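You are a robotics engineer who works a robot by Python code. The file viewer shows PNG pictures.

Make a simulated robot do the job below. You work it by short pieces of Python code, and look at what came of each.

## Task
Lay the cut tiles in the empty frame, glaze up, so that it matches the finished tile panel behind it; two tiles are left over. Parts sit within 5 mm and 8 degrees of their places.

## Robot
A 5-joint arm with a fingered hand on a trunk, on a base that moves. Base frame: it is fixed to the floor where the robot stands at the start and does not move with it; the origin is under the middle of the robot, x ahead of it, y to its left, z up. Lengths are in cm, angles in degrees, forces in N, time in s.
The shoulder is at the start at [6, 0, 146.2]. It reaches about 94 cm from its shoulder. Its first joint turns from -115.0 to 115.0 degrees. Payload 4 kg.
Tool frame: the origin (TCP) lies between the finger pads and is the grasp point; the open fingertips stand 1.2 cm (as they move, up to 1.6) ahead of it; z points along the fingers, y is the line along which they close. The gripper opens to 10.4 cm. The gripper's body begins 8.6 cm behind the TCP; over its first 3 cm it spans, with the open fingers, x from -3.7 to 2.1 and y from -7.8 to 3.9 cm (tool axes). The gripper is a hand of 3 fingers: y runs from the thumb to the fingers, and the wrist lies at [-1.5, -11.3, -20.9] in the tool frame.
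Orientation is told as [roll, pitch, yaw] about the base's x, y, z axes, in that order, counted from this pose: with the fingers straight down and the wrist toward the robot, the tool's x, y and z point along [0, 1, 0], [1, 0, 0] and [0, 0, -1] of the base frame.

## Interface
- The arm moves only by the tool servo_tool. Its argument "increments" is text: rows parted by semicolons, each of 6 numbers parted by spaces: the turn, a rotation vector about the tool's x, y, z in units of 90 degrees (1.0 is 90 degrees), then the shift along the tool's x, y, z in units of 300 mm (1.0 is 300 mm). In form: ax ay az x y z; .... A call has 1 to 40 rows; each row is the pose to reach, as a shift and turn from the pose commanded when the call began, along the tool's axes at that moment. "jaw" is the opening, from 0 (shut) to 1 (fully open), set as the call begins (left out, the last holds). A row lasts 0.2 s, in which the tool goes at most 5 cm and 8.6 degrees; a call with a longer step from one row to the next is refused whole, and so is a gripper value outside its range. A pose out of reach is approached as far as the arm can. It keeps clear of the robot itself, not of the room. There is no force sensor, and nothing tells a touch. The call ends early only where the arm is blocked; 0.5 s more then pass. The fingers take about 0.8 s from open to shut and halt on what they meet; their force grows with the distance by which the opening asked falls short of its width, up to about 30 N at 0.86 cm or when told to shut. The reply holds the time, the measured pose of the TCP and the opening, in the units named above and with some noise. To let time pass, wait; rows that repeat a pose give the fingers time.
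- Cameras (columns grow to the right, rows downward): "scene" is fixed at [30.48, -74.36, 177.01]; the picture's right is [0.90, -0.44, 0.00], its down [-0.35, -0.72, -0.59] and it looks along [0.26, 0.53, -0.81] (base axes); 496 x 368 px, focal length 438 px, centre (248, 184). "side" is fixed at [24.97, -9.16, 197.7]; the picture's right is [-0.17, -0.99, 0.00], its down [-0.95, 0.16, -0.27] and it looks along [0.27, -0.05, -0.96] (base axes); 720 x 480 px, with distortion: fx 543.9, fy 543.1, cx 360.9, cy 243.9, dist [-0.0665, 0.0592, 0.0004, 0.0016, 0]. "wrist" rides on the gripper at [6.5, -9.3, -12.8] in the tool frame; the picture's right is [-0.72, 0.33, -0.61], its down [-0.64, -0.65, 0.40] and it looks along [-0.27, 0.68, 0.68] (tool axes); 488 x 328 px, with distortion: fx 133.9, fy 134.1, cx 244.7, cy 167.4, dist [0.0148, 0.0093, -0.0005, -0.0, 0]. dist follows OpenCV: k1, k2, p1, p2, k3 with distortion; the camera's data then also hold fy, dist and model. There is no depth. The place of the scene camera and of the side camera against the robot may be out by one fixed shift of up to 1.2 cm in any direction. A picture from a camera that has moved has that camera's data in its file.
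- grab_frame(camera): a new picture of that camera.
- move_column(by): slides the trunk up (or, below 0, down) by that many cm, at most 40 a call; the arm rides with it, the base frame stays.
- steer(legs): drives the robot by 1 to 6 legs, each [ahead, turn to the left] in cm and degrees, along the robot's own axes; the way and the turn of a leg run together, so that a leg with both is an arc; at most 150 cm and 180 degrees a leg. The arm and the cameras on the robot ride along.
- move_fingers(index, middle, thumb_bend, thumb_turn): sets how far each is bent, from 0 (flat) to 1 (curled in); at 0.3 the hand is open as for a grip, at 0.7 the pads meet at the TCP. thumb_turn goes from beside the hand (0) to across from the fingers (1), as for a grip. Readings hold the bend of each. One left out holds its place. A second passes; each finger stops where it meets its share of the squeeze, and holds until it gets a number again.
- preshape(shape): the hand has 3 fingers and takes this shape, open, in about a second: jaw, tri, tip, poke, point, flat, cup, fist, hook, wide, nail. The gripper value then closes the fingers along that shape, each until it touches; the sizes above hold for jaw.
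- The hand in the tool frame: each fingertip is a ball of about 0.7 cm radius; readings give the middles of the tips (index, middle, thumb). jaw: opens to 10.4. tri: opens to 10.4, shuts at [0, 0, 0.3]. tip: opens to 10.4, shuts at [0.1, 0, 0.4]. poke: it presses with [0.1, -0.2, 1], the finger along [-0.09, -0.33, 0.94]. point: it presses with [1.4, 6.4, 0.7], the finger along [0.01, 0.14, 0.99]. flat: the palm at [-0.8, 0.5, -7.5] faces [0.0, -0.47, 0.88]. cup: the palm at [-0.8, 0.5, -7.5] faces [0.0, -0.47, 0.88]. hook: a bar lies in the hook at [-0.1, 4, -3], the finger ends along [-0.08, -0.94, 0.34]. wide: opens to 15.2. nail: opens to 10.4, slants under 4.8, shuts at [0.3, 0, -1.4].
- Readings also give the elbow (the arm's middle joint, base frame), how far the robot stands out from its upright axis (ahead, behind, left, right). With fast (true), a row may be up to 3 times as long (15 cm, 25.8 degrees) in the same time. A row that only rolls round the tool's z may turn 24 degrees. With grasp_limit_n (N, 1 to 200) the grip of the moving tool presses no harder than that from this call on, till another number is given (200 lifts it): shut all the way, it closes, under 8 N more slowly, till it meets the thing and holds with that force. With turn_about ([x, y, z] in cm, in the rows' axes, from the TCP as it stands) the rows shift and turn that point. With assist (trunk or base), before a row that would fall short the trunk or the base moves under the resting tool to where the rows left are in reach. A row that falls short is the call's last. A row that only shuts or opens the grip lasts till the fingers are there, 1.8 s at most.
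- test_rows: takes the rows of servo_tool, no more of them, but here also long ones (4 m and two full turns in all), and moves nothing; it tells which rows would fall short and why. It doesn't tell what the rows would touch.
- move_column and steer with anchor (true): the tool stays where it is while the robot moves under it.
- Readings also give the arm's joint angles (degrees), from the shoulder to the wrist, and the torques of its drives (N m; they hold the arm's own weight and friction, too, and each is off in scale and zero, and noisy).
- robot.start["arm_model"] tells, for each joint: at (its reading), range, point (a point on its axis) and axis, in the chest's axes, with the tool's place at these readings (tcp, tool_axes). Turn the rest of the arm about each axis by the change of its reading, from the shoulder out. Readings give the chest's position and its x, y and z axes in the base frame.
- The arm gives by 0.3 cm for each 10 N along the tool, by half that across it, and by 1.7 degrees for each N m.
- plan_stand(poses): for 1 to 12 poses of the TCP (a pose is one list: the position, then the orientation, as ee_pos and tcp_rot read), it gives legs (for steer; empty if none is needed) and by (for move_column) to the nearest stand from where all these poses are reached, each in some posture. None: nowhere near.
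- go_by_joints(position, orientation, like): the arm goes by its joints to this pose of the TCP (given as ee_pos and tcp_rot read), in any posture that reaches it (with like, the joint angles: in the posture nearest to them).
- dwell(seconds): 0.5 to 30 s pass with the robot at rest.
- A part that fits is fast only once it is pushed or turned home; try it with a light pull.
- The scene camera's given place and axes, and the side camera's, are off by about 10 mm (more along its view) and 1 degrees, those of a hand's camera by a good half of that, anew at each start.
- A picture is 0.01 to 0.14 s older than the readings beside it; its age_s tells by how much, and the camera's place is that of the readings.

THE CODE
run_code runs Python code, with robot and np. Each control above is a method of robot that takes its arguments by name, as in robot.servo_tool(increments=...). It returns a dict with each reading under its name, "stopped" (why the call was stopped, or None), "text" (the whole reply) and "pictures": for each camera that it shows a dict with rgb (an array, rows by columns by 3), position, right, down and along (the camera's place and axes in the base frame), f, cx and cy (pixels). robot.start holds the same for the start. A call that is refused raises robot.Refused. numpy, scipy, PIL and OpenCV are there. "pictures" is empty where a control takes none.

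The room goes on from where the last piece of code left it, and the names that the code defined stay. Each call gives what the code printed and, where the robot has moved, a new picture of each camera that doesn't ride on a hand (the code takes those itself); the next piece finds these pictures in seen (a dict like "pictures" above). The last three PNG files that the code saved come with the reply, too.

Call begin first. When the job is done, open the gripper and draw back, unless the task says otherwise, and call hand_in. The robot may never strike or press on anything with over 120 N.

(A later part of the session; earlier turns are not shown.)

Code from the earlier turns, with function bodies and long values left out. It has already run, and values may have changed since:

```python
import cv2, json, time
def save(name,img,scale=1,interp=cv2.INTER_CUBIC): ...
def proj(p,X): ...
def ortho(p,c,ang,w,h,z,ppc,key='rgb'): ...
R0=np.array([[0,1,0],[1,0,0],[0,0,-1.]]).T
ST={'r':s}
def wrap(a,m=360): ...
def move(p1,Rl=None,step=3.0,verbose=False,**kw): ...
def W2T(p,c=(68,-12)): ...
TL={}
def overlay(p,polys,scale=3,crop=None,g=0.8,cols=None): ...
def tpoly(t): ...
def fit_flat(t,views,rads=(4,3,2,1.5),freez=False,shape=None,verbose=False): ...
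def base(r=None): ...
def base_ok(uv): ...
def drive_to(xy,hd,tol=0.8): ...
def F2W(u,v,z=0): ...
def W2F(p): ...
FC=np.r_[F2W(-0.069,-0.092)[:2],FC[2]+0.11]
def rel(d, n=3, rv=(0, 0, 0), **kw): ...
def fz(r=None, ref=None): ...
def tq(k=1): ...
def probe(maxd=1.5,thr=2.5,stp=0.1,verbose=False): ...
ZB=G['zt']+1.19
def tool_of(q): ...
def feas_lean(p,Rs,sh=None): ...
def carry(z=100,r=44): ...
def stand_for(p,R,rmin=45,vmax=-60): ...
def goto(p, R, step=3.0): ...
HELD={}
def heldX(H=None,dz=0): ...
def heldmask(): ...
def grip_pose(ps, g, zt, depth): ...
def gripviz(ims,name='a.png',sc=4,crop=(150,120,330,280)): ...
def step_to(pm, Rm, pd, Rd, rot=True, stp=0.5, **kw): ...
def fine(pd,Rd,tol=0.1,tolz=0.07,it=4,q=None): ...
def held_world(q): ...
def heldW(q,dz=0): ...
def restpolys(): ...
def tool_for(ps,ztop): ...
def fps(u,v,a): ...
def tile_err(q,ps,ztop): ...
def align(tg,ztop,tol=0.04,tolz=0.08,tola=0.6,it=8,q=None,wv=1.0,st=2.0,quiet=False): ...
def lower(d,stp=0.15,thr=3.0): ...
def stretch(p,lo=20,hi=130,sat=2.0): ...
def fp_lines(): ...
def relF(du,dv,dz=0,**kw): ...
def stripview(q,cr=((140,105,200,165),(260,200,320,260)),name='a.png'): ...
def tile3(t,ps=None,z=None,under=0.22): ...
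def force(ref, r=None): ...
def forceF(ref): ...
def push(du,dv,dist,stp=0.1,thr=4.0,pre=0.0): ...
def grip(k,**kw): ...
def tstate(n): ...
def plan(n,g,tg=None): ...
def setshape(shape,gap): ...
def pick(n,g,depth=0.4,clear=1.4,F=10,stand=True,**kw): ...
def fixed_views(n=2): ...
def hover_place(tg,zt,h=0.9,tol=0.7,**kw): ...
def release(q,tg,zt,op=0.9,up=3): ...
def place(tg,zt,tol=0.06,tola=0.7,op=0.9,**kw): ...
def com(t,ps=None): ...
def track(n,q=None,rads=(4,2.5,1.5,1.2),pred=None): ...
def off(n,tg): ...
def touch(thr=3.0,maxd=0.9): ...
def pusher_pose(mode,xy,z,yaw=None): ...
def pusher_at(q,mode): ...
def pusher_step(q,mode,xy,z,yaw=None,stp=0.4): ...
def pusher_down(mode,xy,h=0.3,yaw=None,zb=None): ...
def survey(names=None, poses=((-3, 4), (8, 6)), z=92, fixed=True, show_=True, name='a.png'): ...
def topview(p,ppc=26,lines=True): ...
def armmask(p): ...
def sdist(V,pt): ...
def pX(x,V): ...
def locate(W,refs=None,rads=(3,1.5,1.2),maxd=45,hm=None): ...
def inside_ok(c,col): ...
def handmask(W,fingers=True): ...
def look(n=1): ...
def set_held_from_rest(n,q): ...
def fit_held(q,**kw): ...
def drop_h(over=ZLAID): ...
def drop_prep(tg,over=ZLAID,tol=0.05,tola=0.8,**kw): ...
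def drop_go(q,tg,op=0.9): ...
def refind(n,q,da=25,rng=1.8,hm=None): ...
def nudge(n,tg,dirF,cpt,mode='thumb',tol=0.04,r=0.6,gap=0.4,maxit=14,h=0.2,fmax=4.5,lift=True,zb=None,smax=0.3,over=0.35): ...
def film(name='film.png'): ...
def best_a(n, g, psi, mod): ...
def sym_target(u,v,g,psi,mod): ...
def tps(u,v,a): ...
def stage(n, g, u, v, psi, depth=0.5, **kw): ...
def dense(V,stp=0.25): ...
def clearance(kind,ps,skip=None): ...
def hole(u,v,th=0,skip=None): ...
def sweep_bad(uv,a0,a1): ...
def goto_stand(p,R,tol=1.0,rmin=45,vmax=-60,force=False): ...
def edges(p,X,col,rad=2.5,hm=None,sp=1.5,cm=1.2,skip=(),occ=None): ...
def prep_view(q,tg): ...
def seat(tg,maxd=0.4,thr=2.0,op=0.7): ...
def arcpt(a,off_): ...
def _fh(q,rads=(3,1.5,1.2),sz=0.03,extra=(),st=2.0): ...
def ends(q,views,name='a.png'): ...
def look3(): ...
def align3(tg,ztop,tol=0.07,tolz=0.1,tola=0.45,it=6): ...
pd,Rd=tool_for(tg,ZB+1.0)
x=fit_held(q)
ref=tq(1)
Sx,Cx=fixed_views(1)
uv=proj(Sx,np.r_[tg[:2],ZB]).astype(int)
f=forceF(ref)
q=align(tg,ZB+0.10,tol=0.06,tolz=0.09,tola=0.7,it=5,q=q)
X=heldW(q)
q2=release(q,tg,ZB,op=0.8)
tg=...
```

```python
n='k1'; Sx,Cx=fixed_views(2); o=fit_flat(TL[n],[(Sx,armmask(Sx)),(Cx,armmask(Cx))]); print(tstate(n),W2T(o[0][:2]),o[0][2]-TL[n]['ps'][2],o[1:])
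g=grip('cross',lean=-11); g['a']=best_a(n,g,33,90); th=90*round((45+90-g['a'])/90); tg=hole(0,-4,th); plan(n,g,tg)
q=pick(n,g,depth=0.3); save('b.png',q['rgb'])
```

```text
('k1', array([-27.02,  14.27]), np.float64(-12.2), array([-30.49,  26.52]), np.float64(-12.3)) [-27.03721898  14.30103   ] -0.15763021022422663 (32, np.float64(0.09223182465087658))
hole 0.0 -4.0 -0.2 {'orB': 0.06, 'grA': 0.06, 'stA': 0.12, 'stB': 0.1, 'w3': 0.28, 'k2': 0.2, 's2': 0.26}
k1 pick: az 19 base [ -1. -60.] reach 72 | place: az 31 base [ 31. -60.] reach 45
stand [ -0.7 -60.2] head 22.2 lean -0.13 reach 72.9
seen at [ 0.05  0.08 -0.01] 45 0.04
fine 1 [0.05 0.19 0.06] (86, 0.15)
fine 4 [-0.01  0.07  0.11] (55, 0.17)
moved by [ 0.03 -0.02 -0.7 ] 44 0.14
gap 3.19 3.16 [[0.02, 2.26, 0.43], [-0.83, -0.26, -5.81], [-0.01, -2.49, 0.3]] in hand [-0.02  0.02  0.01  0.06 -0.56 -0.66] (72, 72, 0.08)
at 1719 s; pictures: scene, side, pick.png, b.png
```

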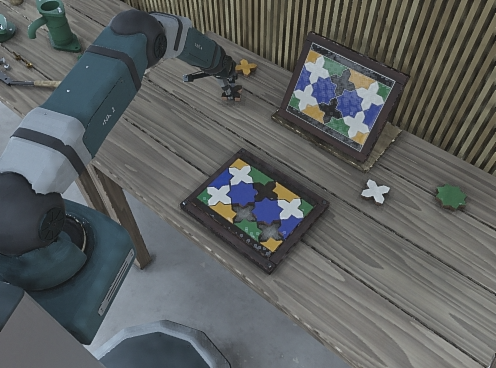

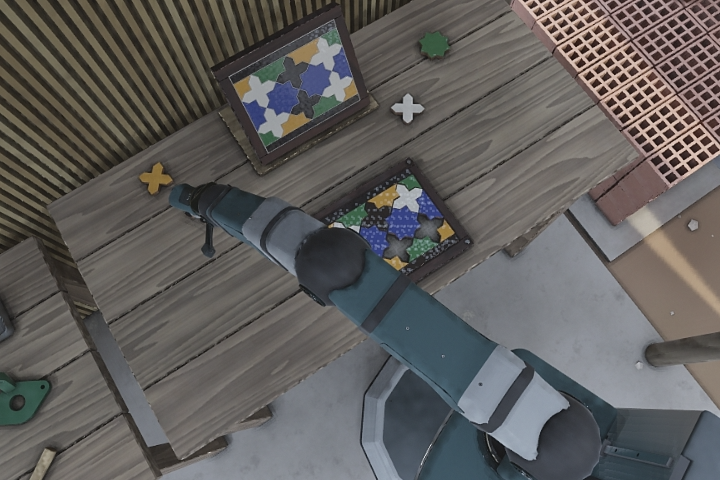

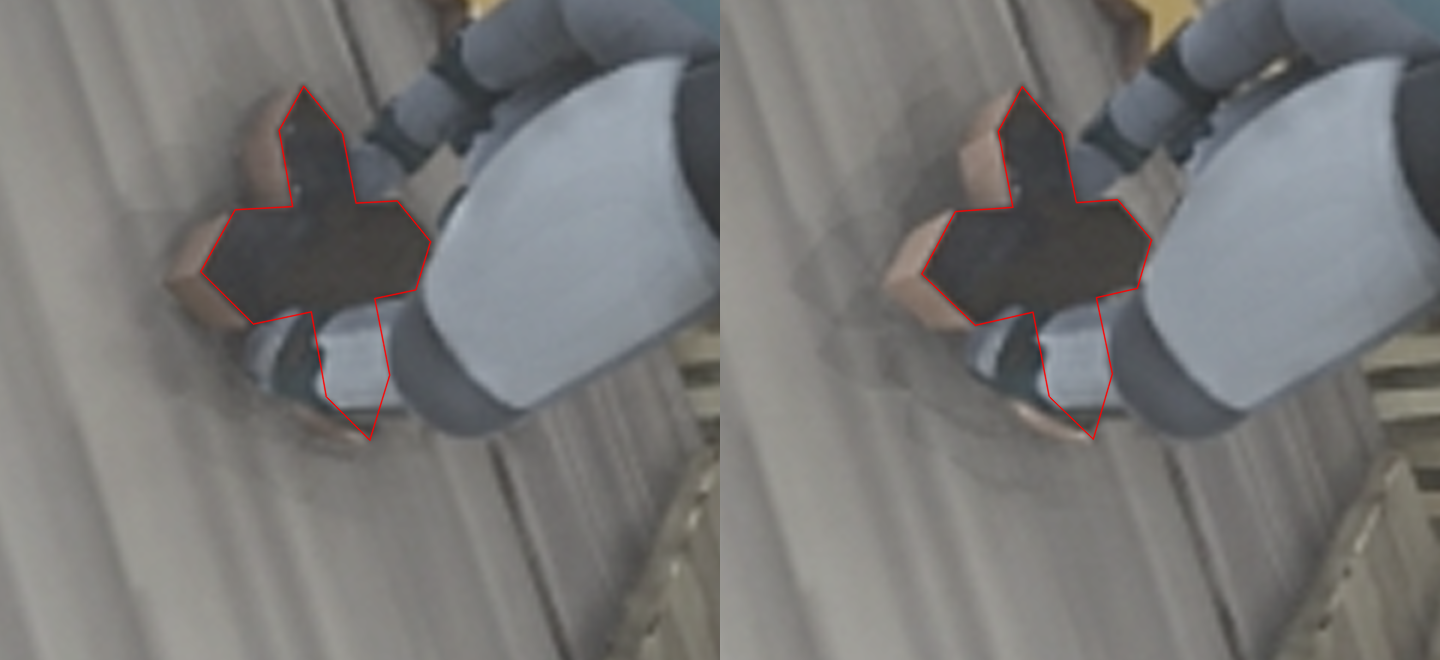

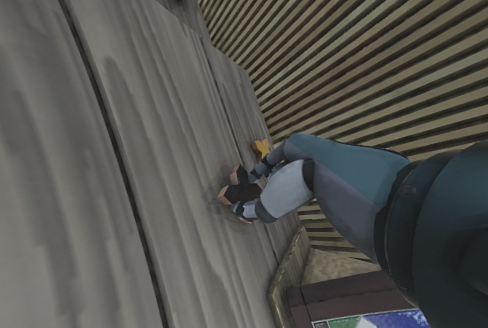

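```python
print(HELD['t'].round(2)); HELD['sig']=[0.15,0.15,0.03,0.8,1.5,2.0]
q=drop_prep(tg,tol=0.06); prep_view(q,tg)
```

```text
[-0.1   0.06  0.19]
stand [ 30.8 -60.1] head 31.3 lean -0.07 reach 45.6
in hand [-0.05 -0.01 -0.   -0.15 -0.52  0.46] (66, 73, 0.1)
  al 0 [0.01 0.05 1.21] -0.93 [ 0.2 -0.4] (429, 0.15) (66, 73, 0.1)
  al 1 [-0.11  0.05 -0.05] -0.1 [-0.4 -1. ] (421, 0.17) (64, 72, 0.11)
  al 2 [0.05 0.02 0.15] -0.12 [-0.5 -1.1] (412, 0.15) (64, 72, 0.1)
  al 3 [-0.   -0.06 -0.03] 0.29 [-0.3 -0.4] (408, 0.15) (59, 71, 0.1)
  al 0 [-0.   -0.06  0.37] 0.29 [-0.3 -0.5] (408, 0.15) (59, 71, 0.09)
  al 1 [ 0.01 -0.07  0.04] 0.61 [-0.2 -0.3] (417, 0.15) (57, 71, 0.1)
  al 2 [-0.05  0.01  0.03] 0.14 [-0.5 -0.3] (414, 0.15) (59, 70, 0.12)
force [0.6 0.3 1.2]
at 1738 s; pictures: scene, side, a.png
```

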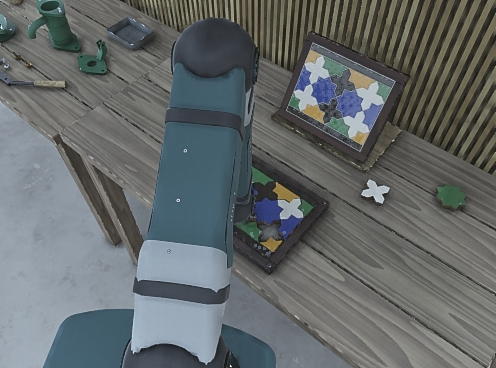

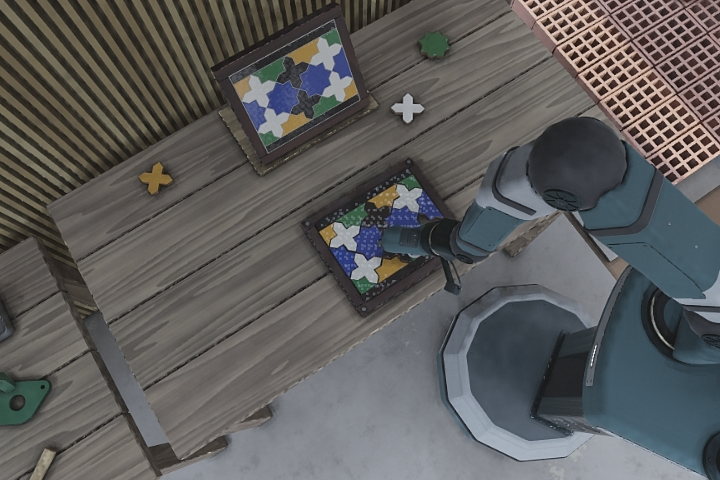

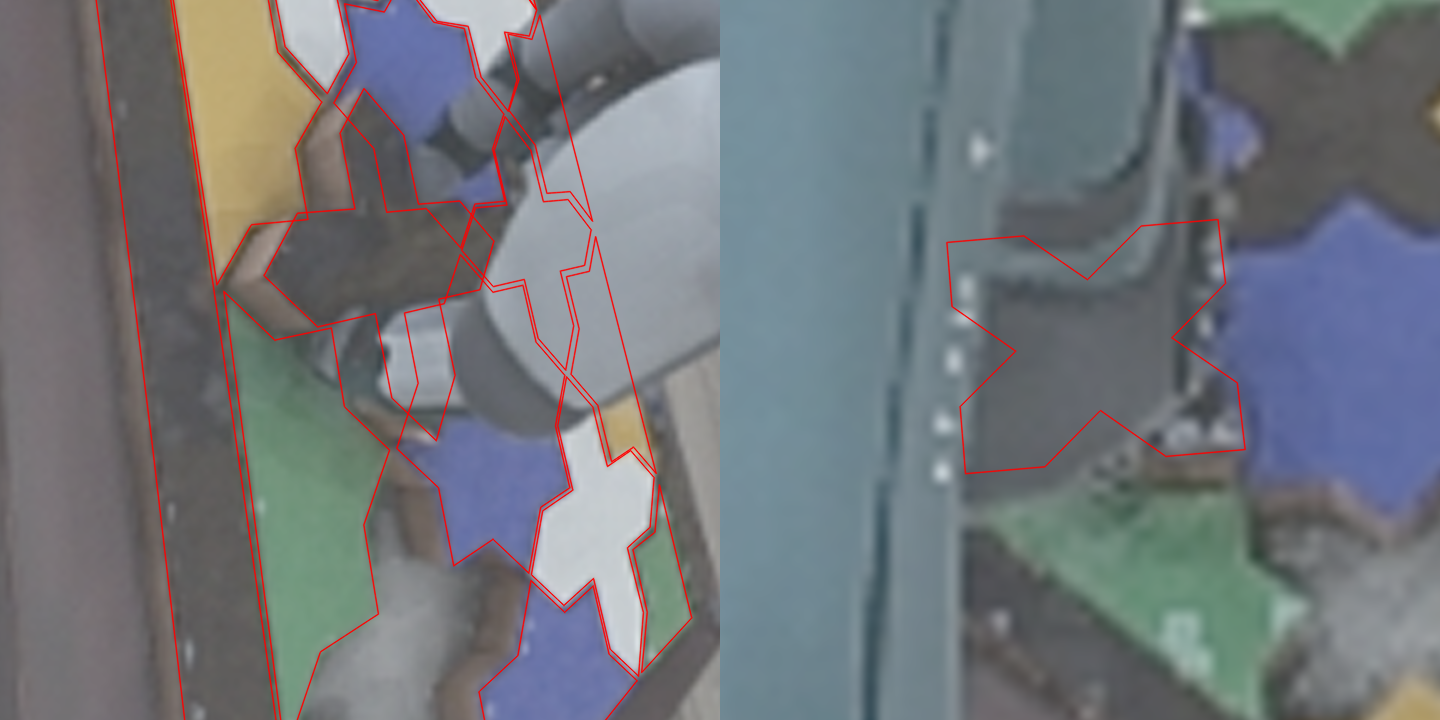

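```python
q=seat(tg,maxd=0.3,thr=1.5)
```

```text
lower 0.1 [1.6]
before release [-0.06  0.01  1.15] 0.42 [-0.4  0.1] tcp z 87.92
seated: dz 1.01 off [ 0.07 -0.98] 0.9 68 0.24
at 1742 s; pictures: scene, side, place.png
```

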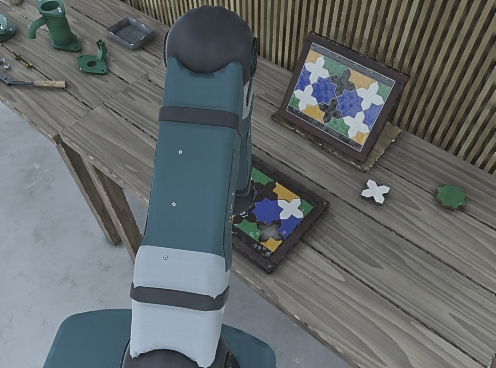

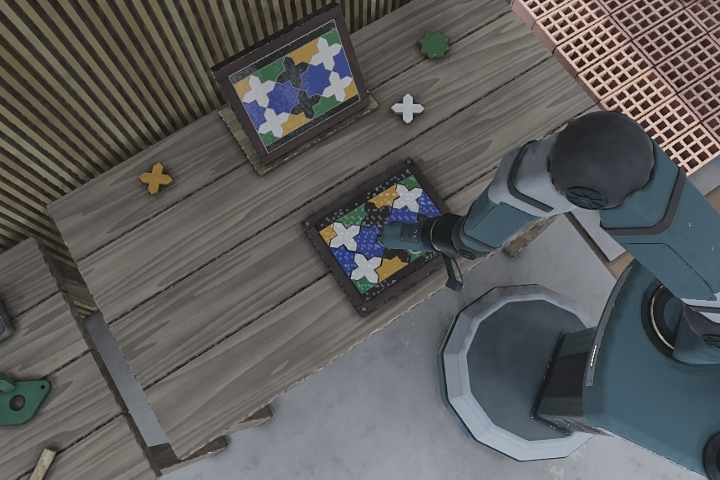

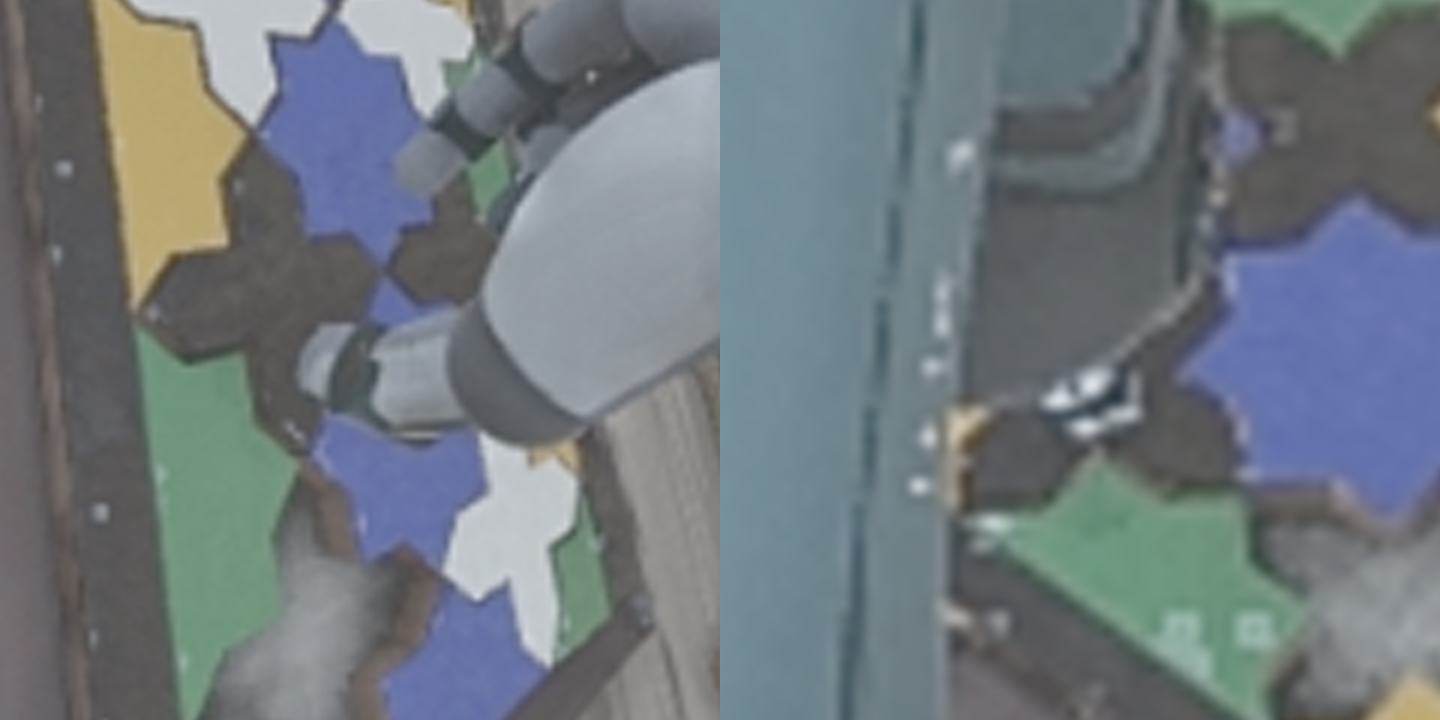

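```python
TL['k1']['ps']=tg.copy(); rel((0,0,2),n=3)
views=survey(names=['orB','stB','stA','blueB','qoB','grA'],poses=((6,2),(14,2)),z=93)
o=fit_flat(TL['k1'],views,rads=(2,1.5,1.2),freez=True); print('dz',round(o[0][3]-ZB,2),W2F(o[0][:2]).round(2),round(wrap(o[0][2]-tg[2]),1),o[1],round(o[2],2))
v=views[1][0]; uv=proj(v,np.r_[tg[:2],ZB]).astype(int); save('b.png',overlay(v,[],9,(uv[0]-55,uv[1]-55,uv[0]+55,uv[1]+55),0.6))
```

```text
orB [-3.94 -8.17] 90.3 changed [-0.    0.   -0.02] 300 0.11
stB [-3.99  0.07] 0.4 changed [-0.    0.01  0.08] 257 0.13
stA [ 4.02 -0.02] -45.1 changed [-0.01 -0.01  0.13] 228 0.13
blueB [12.01 -0.02] -179.9 changed [-0.01  0.    0.27] 191 0.1
qoB [11.96 -8.06] 90.7 changed [ 0.02 -0.02  0.28] 195 0.12
grA [ 4.07 -8.2 ] 90.0 changed [-0.05 -0.2   0.94] 309 0.13
dz 0.1 [-0.05 -3.9 ] 0.8 125 0.22
at 1746 s; pictures: scene, side, a.png, b.png
```

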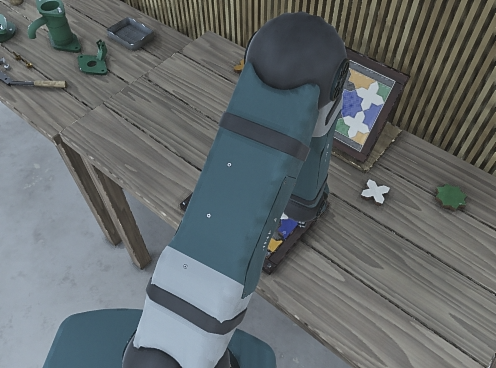

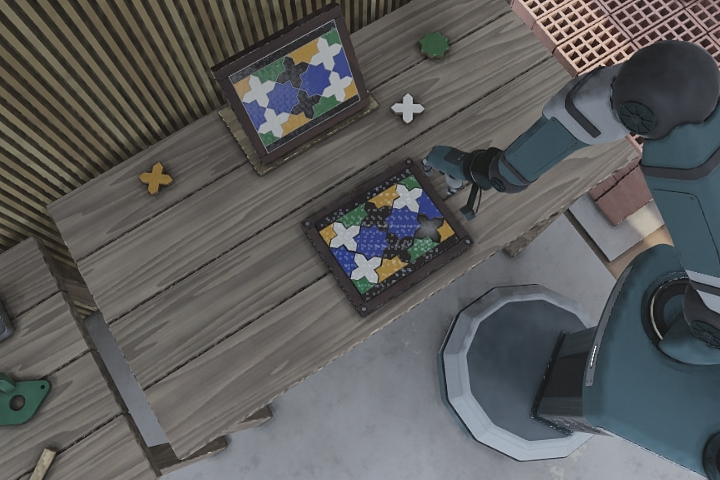

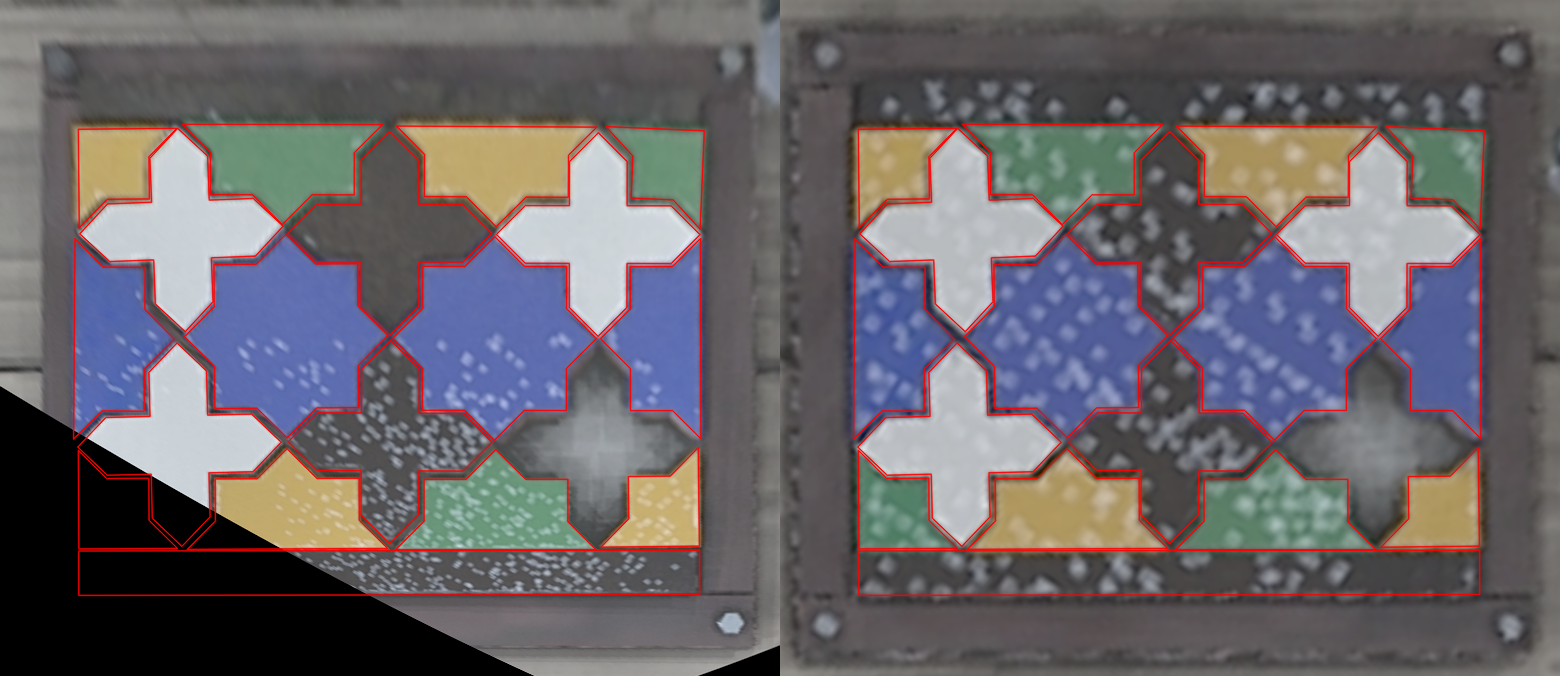

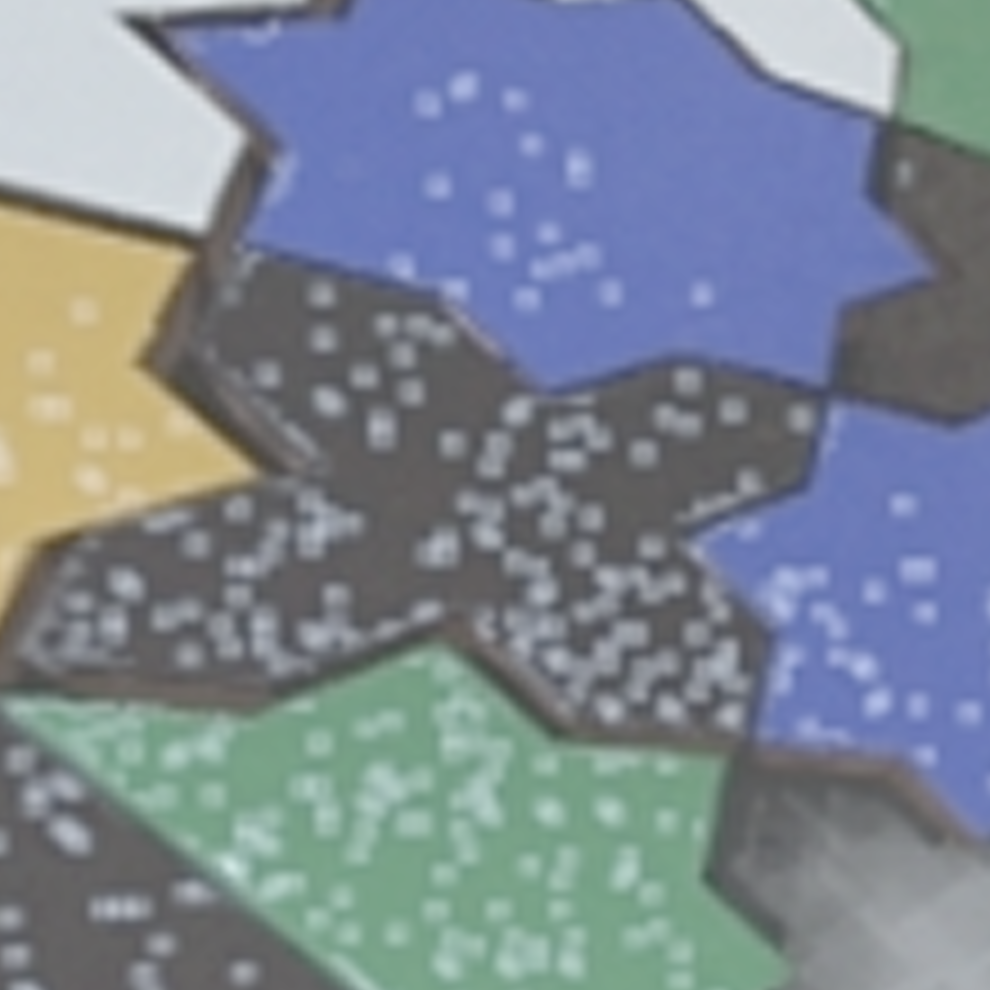

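```python
n='w4'; g=grip('cross',lean=-13); g['a']=best_a(n,g,10,90); th=90*round((45+90-g['a'])/90); tg=hole(8,-4,th); plan(n,g,tg)
q=pick(n,g,depth=0.3); save('b.png',q['rgb'])
```

```text
hole 8.01 -4.06 -0.0 {'blueB': 0.13, 'grA': 0.05, 'qoB': 0.05, 'stA': 0.11, 'w2': 0.21, 'k1': 0.18, 's2': 0.2}
w4 pick: az -6 base [ 17. -60.] reach 64 | place: az 29 base [ 37. -62.] reach 45
stand [ 17.3 -60.1] head -2.0 lean -0.06 reach 64.8
seen at [-0.04  0.    0.14] 60 0.04
fine 1 [-0.02 -0.04  0.08] (246, 0.23)
fine 2 [-0.01 -0.01  0.04] (252, 0.2)
moved by [-0.03 -0.01 -0.36] 36 0.06
gap 3.1 3.1 [[-0.03, 2.12, 0.33], [-0.82, -0.26, -5.8], [-0.01, -2.55, 0.26]] in hand [-0.   -0.04 -0.04  0.28 -1.41  0.44] (58, 73, 0.08)
at 1767 s; pictures: scene, side, pick.png, b.png
```

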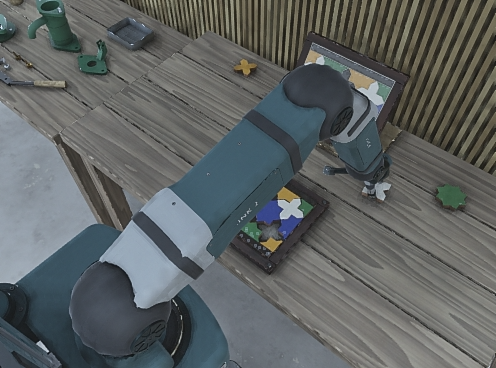

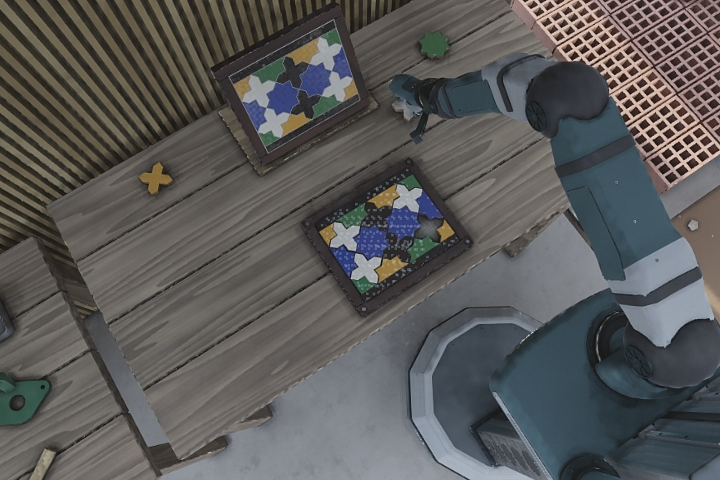

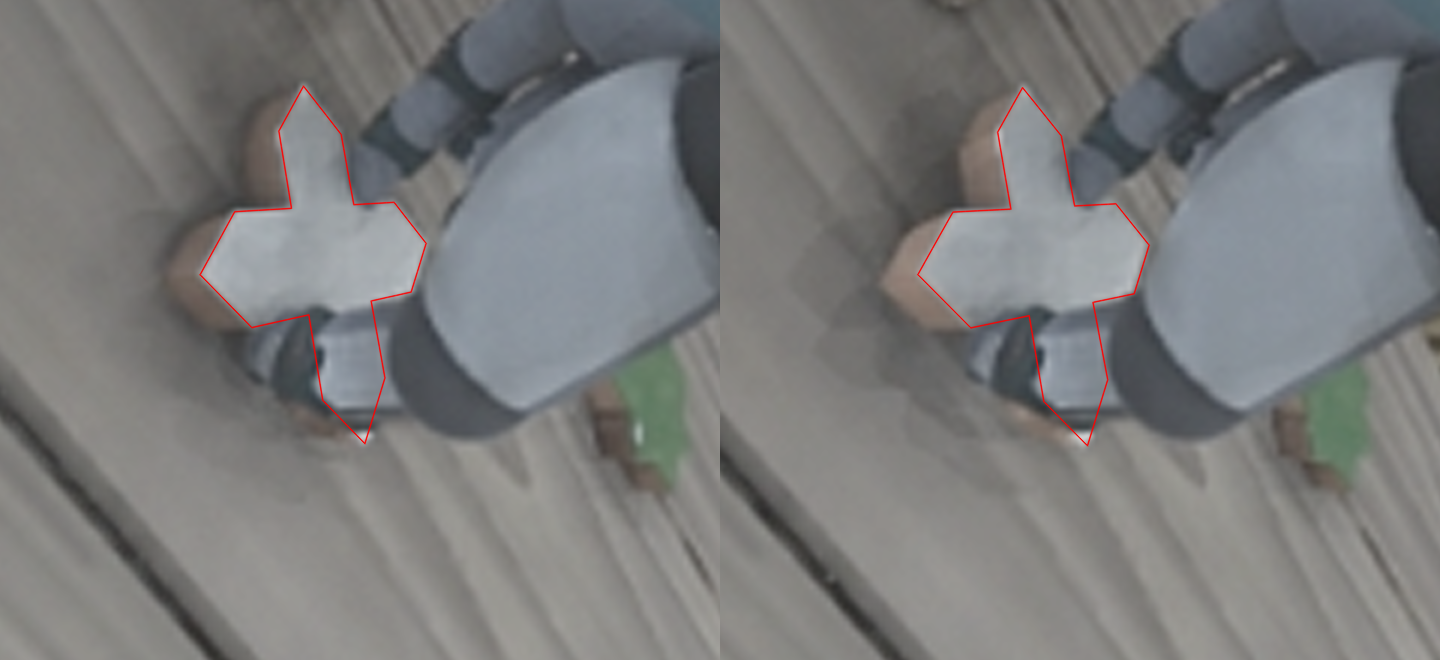

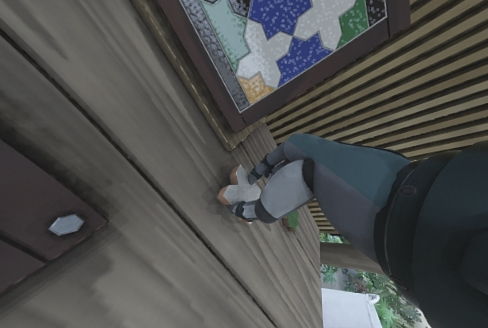

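```python
HELD['sig']=[0.15,0.15,0.03,0.8,1.5,2.0]
q=drop_prep(tg,tol=0.06); prep_view(q,tg)
```

```text
stand [ 37.9 -59.9] head 26.7 lean -0.07 reach 45.1
in hand [ 0.01  0.01 -0.    0.16 -0.37  0.12] (61, 75, 0.16)
  al 0 [0.08 0.11 1.41] 0.31 [0.4 0.7] (386, 0.15) (61, 75, 0.15)
  al 1 [ 0.12 -0.1   0.05] 0.32 [0.6 1.1] (372, 0.15) (60, 75, 0.16)
  al 2 [ 0.02  0.   -0.05] 0.52 [0.7 0.9] (370, 0.15) (55, 76, 0.11)
  al 0 [0.02 0.02 0.35] 0.56 [0.3 0.6] (370, 0.15) (56, 76, 0.12)
  al 1 [ 0.01 -0.02  0.04] 0.21 [1.2 1.7] (380, 0.16) (58, 73, 0.1)
force [-0.3 -1.3  2.1]
at 1784 s; pictures: scene, side, a.png
```

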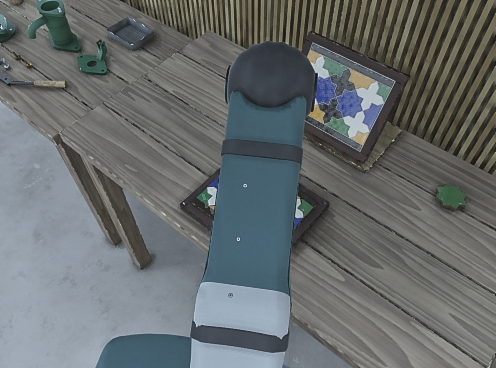

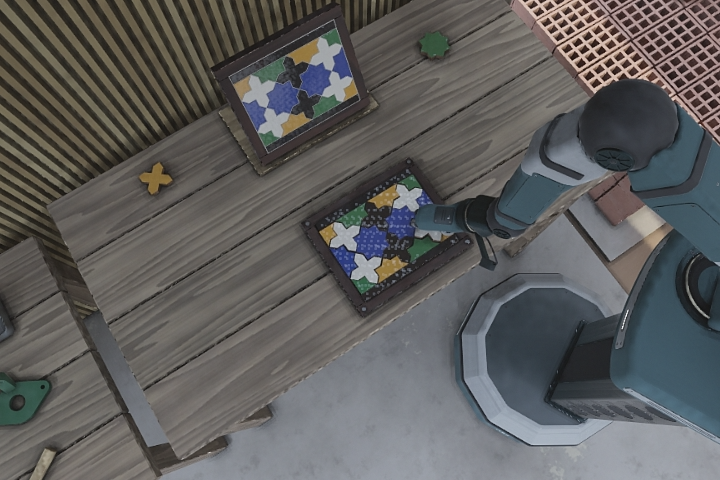

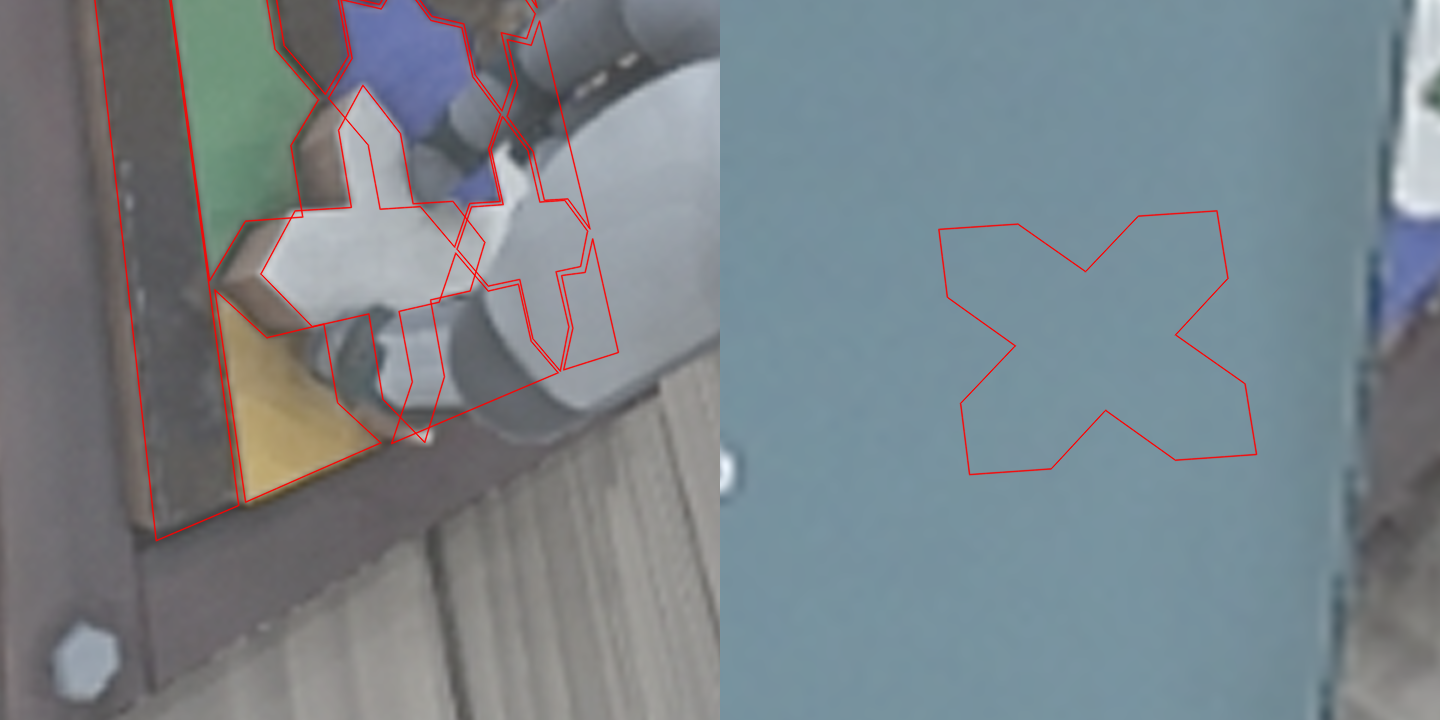

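```python
q=seat(tg,maxd=0)
```

```text
before release [ 0.   -0.02  1.18] 0.22 [1.2 1.7] tcp z 87.96
seated: dz -0.1 off [ 0.11 -0.02] 1.0 87 0.1
at 1788 s; pictures: scene, side, place.png
```

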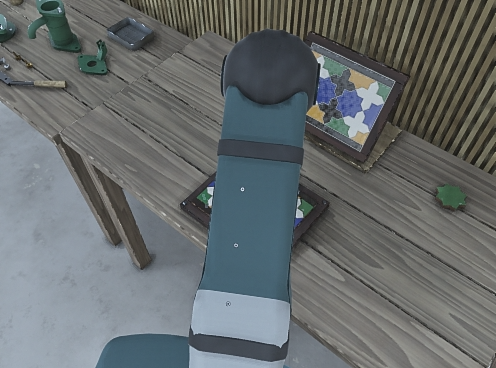

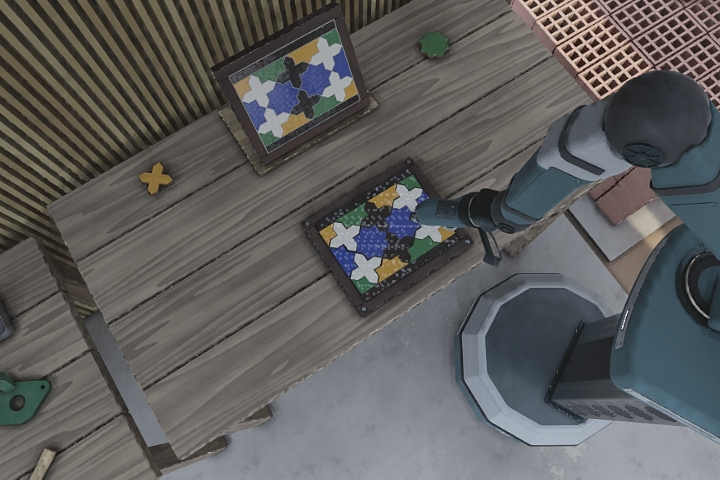

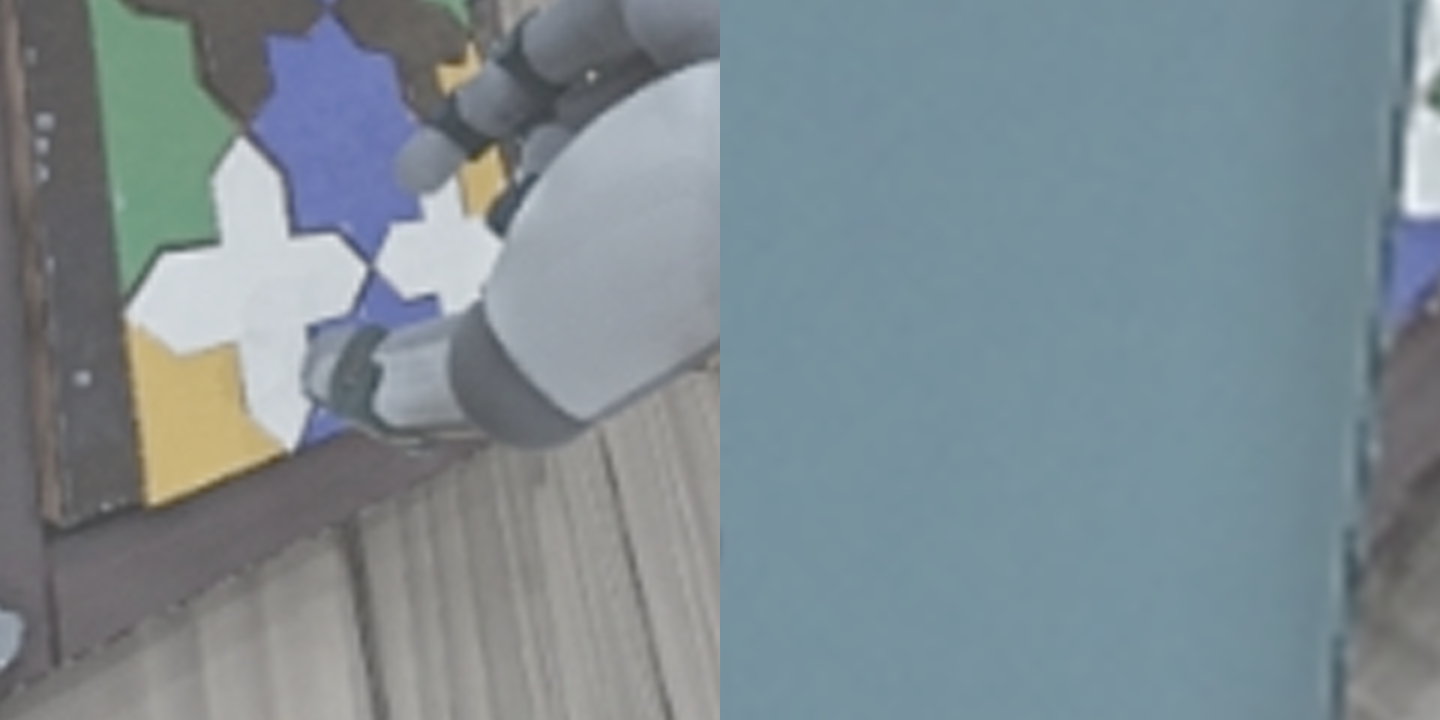

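```python
rel((0,0,3),n=4); V=[]
for uv in ((-8,0),(-4,9),(4,3),(8,11),(16,2),(17,10)):
    move(F2W(uv[0],uv[1],94),Rl=R0); V.append(look(2))
print([v['nfit'] for v in V])
carry()
Sx,Cx=fixed_views(3)
views=[(v,v['hm']) for v in V]+[(Sx,armmask(Sx)),(Cx,armmask(Cx))]
NOM={'qoA':(-12,8,-90),'grB':(-4,8,-90),'orA':(4,8,-90),'qgA':(12,8,180),'blueA':(-12,0,0),'stB':(-4,0,0),'stA':(4,0,-45),'blueB':(12,0,180),'qgB':(-12,-8,0),'orB':(-4,-8,90),'grA':(4,-8,90),'qoB':(12,-8,90),'w1':(-8,4,0),'k2':(0,4,0),'w2':(8,4,0),'w3':(-8,-4,0),'k1':(0,-4,0),'w4':(8,-4,0),'s1':(0,8.9,0),'s2':(0,-8.9,0)}
for n,(u,v,a) in NOM.items():
    t=TL[n]; o=fit_flat(t,views,rads=(2,1.5,1.2)); oz=fit_flat(t,views,rads=(2,1.5,1.2),freez=True)
    if not o: print(n,'none'); continue
    p=W2F(o[0][:2]); da=wrap(o[0][2]-FC[2]-a,90) if t['kind'] in('cross','strip') else wrap(o[0][2]-FC[2]-a)
    print('%-6s du %5.2f dv %5.2f  |d| %.2f  da %5.1f  dz %5.2f  n %d res %.2f'%(n,p[0]-u,p[1]-v,np.hypot(p[0]-u,p[1]-v),da,oz[0][3]-ZB,o[1],o[2]))
    if t['col']!='black': t['ps']=o[0][:3]
save('a.png',np.hstack([topview(Sx,lines=False),topview(V[-1],lines=False)]))
save('b.png',np.hstack([topview(Sx),topview(V[-1])]))
```

```text
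[(615, 0.16), (982, 0.17), (931, 0.18), (1323, 0.22), (1159, 0.18), (1225, 0.22)]
qoA    du -0.15 dv  0.09  |d| 0.18  da   0.6  dz -0.03  n 352 res 0.12
grB    du -0.00 dv  0.27  |d| 0.27  da  -0.3  dz -0.02  n 421 res 0.13
orA    du  0.13 dv  0.21  |d| 0.25  da  -0.6  dz  0.01  n 431 res 0.10
qgA    du  0.20 dv  0.02  |d| 0.20  da  -2.5  dz  0.01  n 290 res 0.14
blueA  du -0.22 dv -0.04  |d| 0.22  da  -0.1  dz -0.04  n 543 res 0.16
stB    du  0.01 dv  0.07  |d| 0.07  da   0.5  dz -0.03  n 737 res 0.14
stA    du  0.02 dv  0.00  |d| 0.02  da  -0.1  dz -0.03  n 774 res 0.17
blueB  du  0.03 dv  0.02  |d| 0.04  da   0.3  dz -0.02  n 518 res 0.13
qgB    du -0.03 dv -0.20  |d| 0.20  da   0.5  dz -0.05  n 350 res 0.19
orB    du  0.06 dv -0.17  |d| 0.18  da   0.3  dz  0.00  n 577 res 0.12
grA    du  0.06 dv -0.20  |d| 0.21  da   0.0  dz -0.01  n 427 res 0.16
qoB    du  0.13 dv -0.07  |d| 0.15  da   1.4  dz -0.05  n 288 res 0.15
w1     du -0.04 dv  0.14  |d| 0.15  da   2.1  dz -0.04  n 570 res 0.15
k2     du  0.13 dv -0.06  |d| 0.15  da  -0.7  dz  0.09  n 327 res 0.29
w2     du  0.01 dv -0.00  |d| 0.01  da  -0.2  dz -0.02  n 553 res 0.17
w3     du -0.10 dv -0.10  |d| 0.14  da   1.3  dz -0.01  n 724 res 0.10
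k1     du -0.07 dv  0.20  |d| 0.22  da   0.2  dz  0.01  n 379 res 0.27
w4     du  0.13 dv -0.17  |d| 0.22  da   1.2  dz -0.02  n 639 res 0.17
s1     du -0.47 dv  0.16  |d| 0.50  da  -0.3  dz  0.04  n 519 res 0.13
s2     du  0.10 dv -0.08  |d| 0.12  da   0.1  dz -0.02  n 484 res 0.20
at 1799 s; pictures: scene, side, a.png, b.png
```

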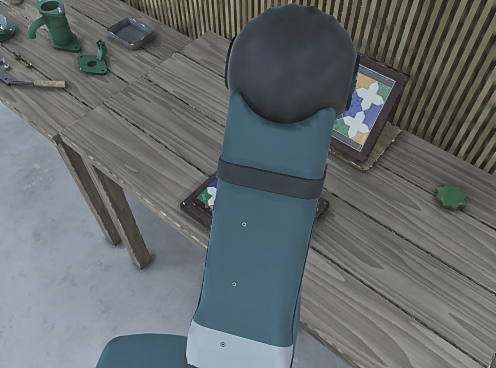

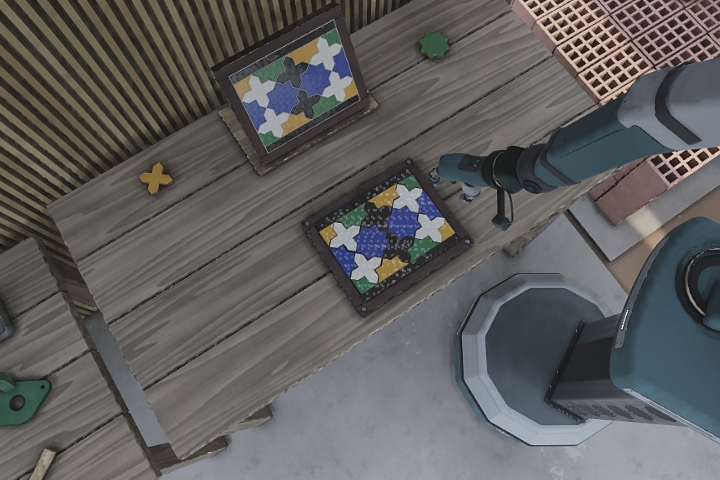

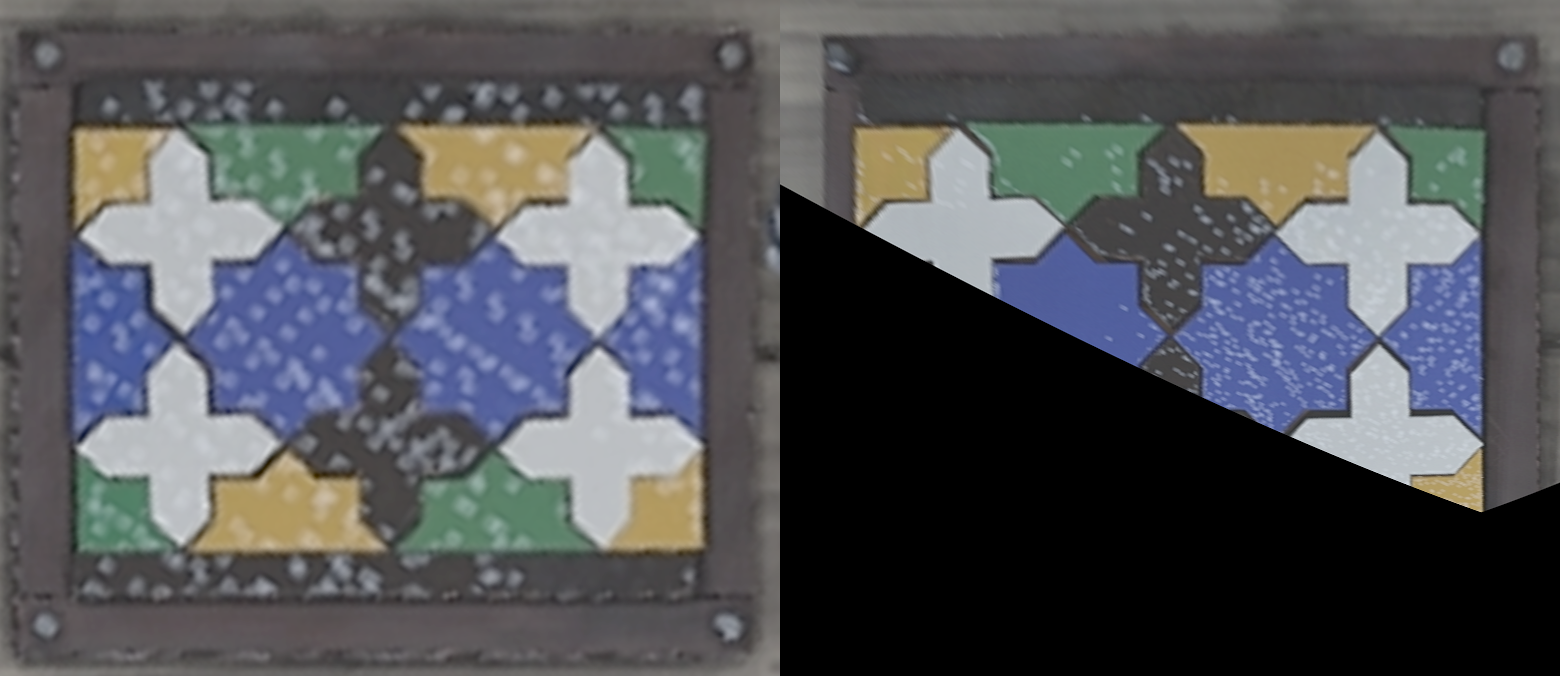

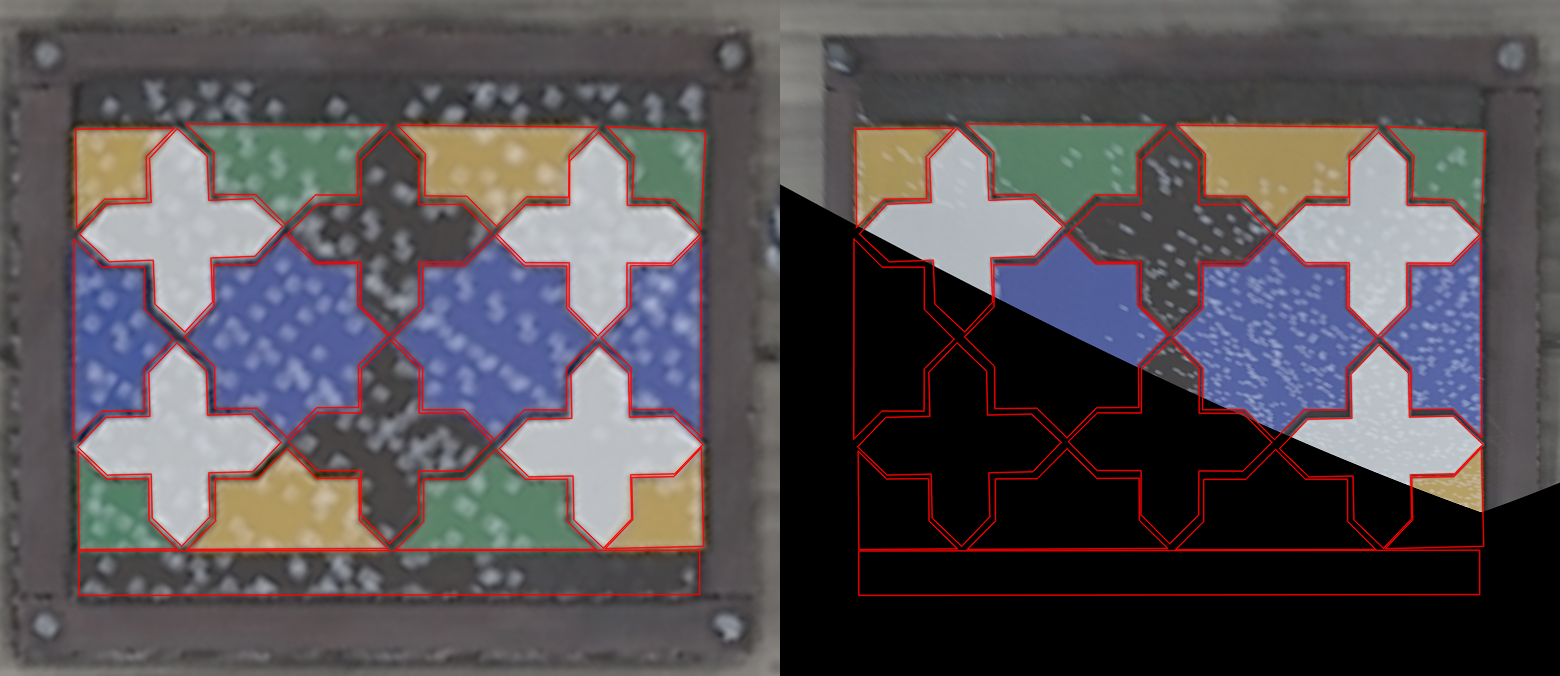

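```python
def endview(v,u,vv,ppc=70):
    c=F2W(u,vv,ZB)[:2]; O=ortho(stretch(v,25,120,1.3),c,FC[2]+90,5,5,ZB,ppc).copy()
    for uu in (-11.93,11.93):
        x=int((uu-u+2.5)*ppc)
        for y in range(0,5*ppc,24): cv2.line(O,(x,y),(x,y+5),(255,0,0),1)
    return O
rows=[np.hstack([endview(v,-12,8.9) for v in (V[0],V[1],V[2],Sx)]),np.hstack([endview(v,12,8.9) for v in (V[3],V[4],V[5],Sx)])]
save('a.png',np.vstack(rows))
```

```text
at 1799 s; pictures: a.png
```

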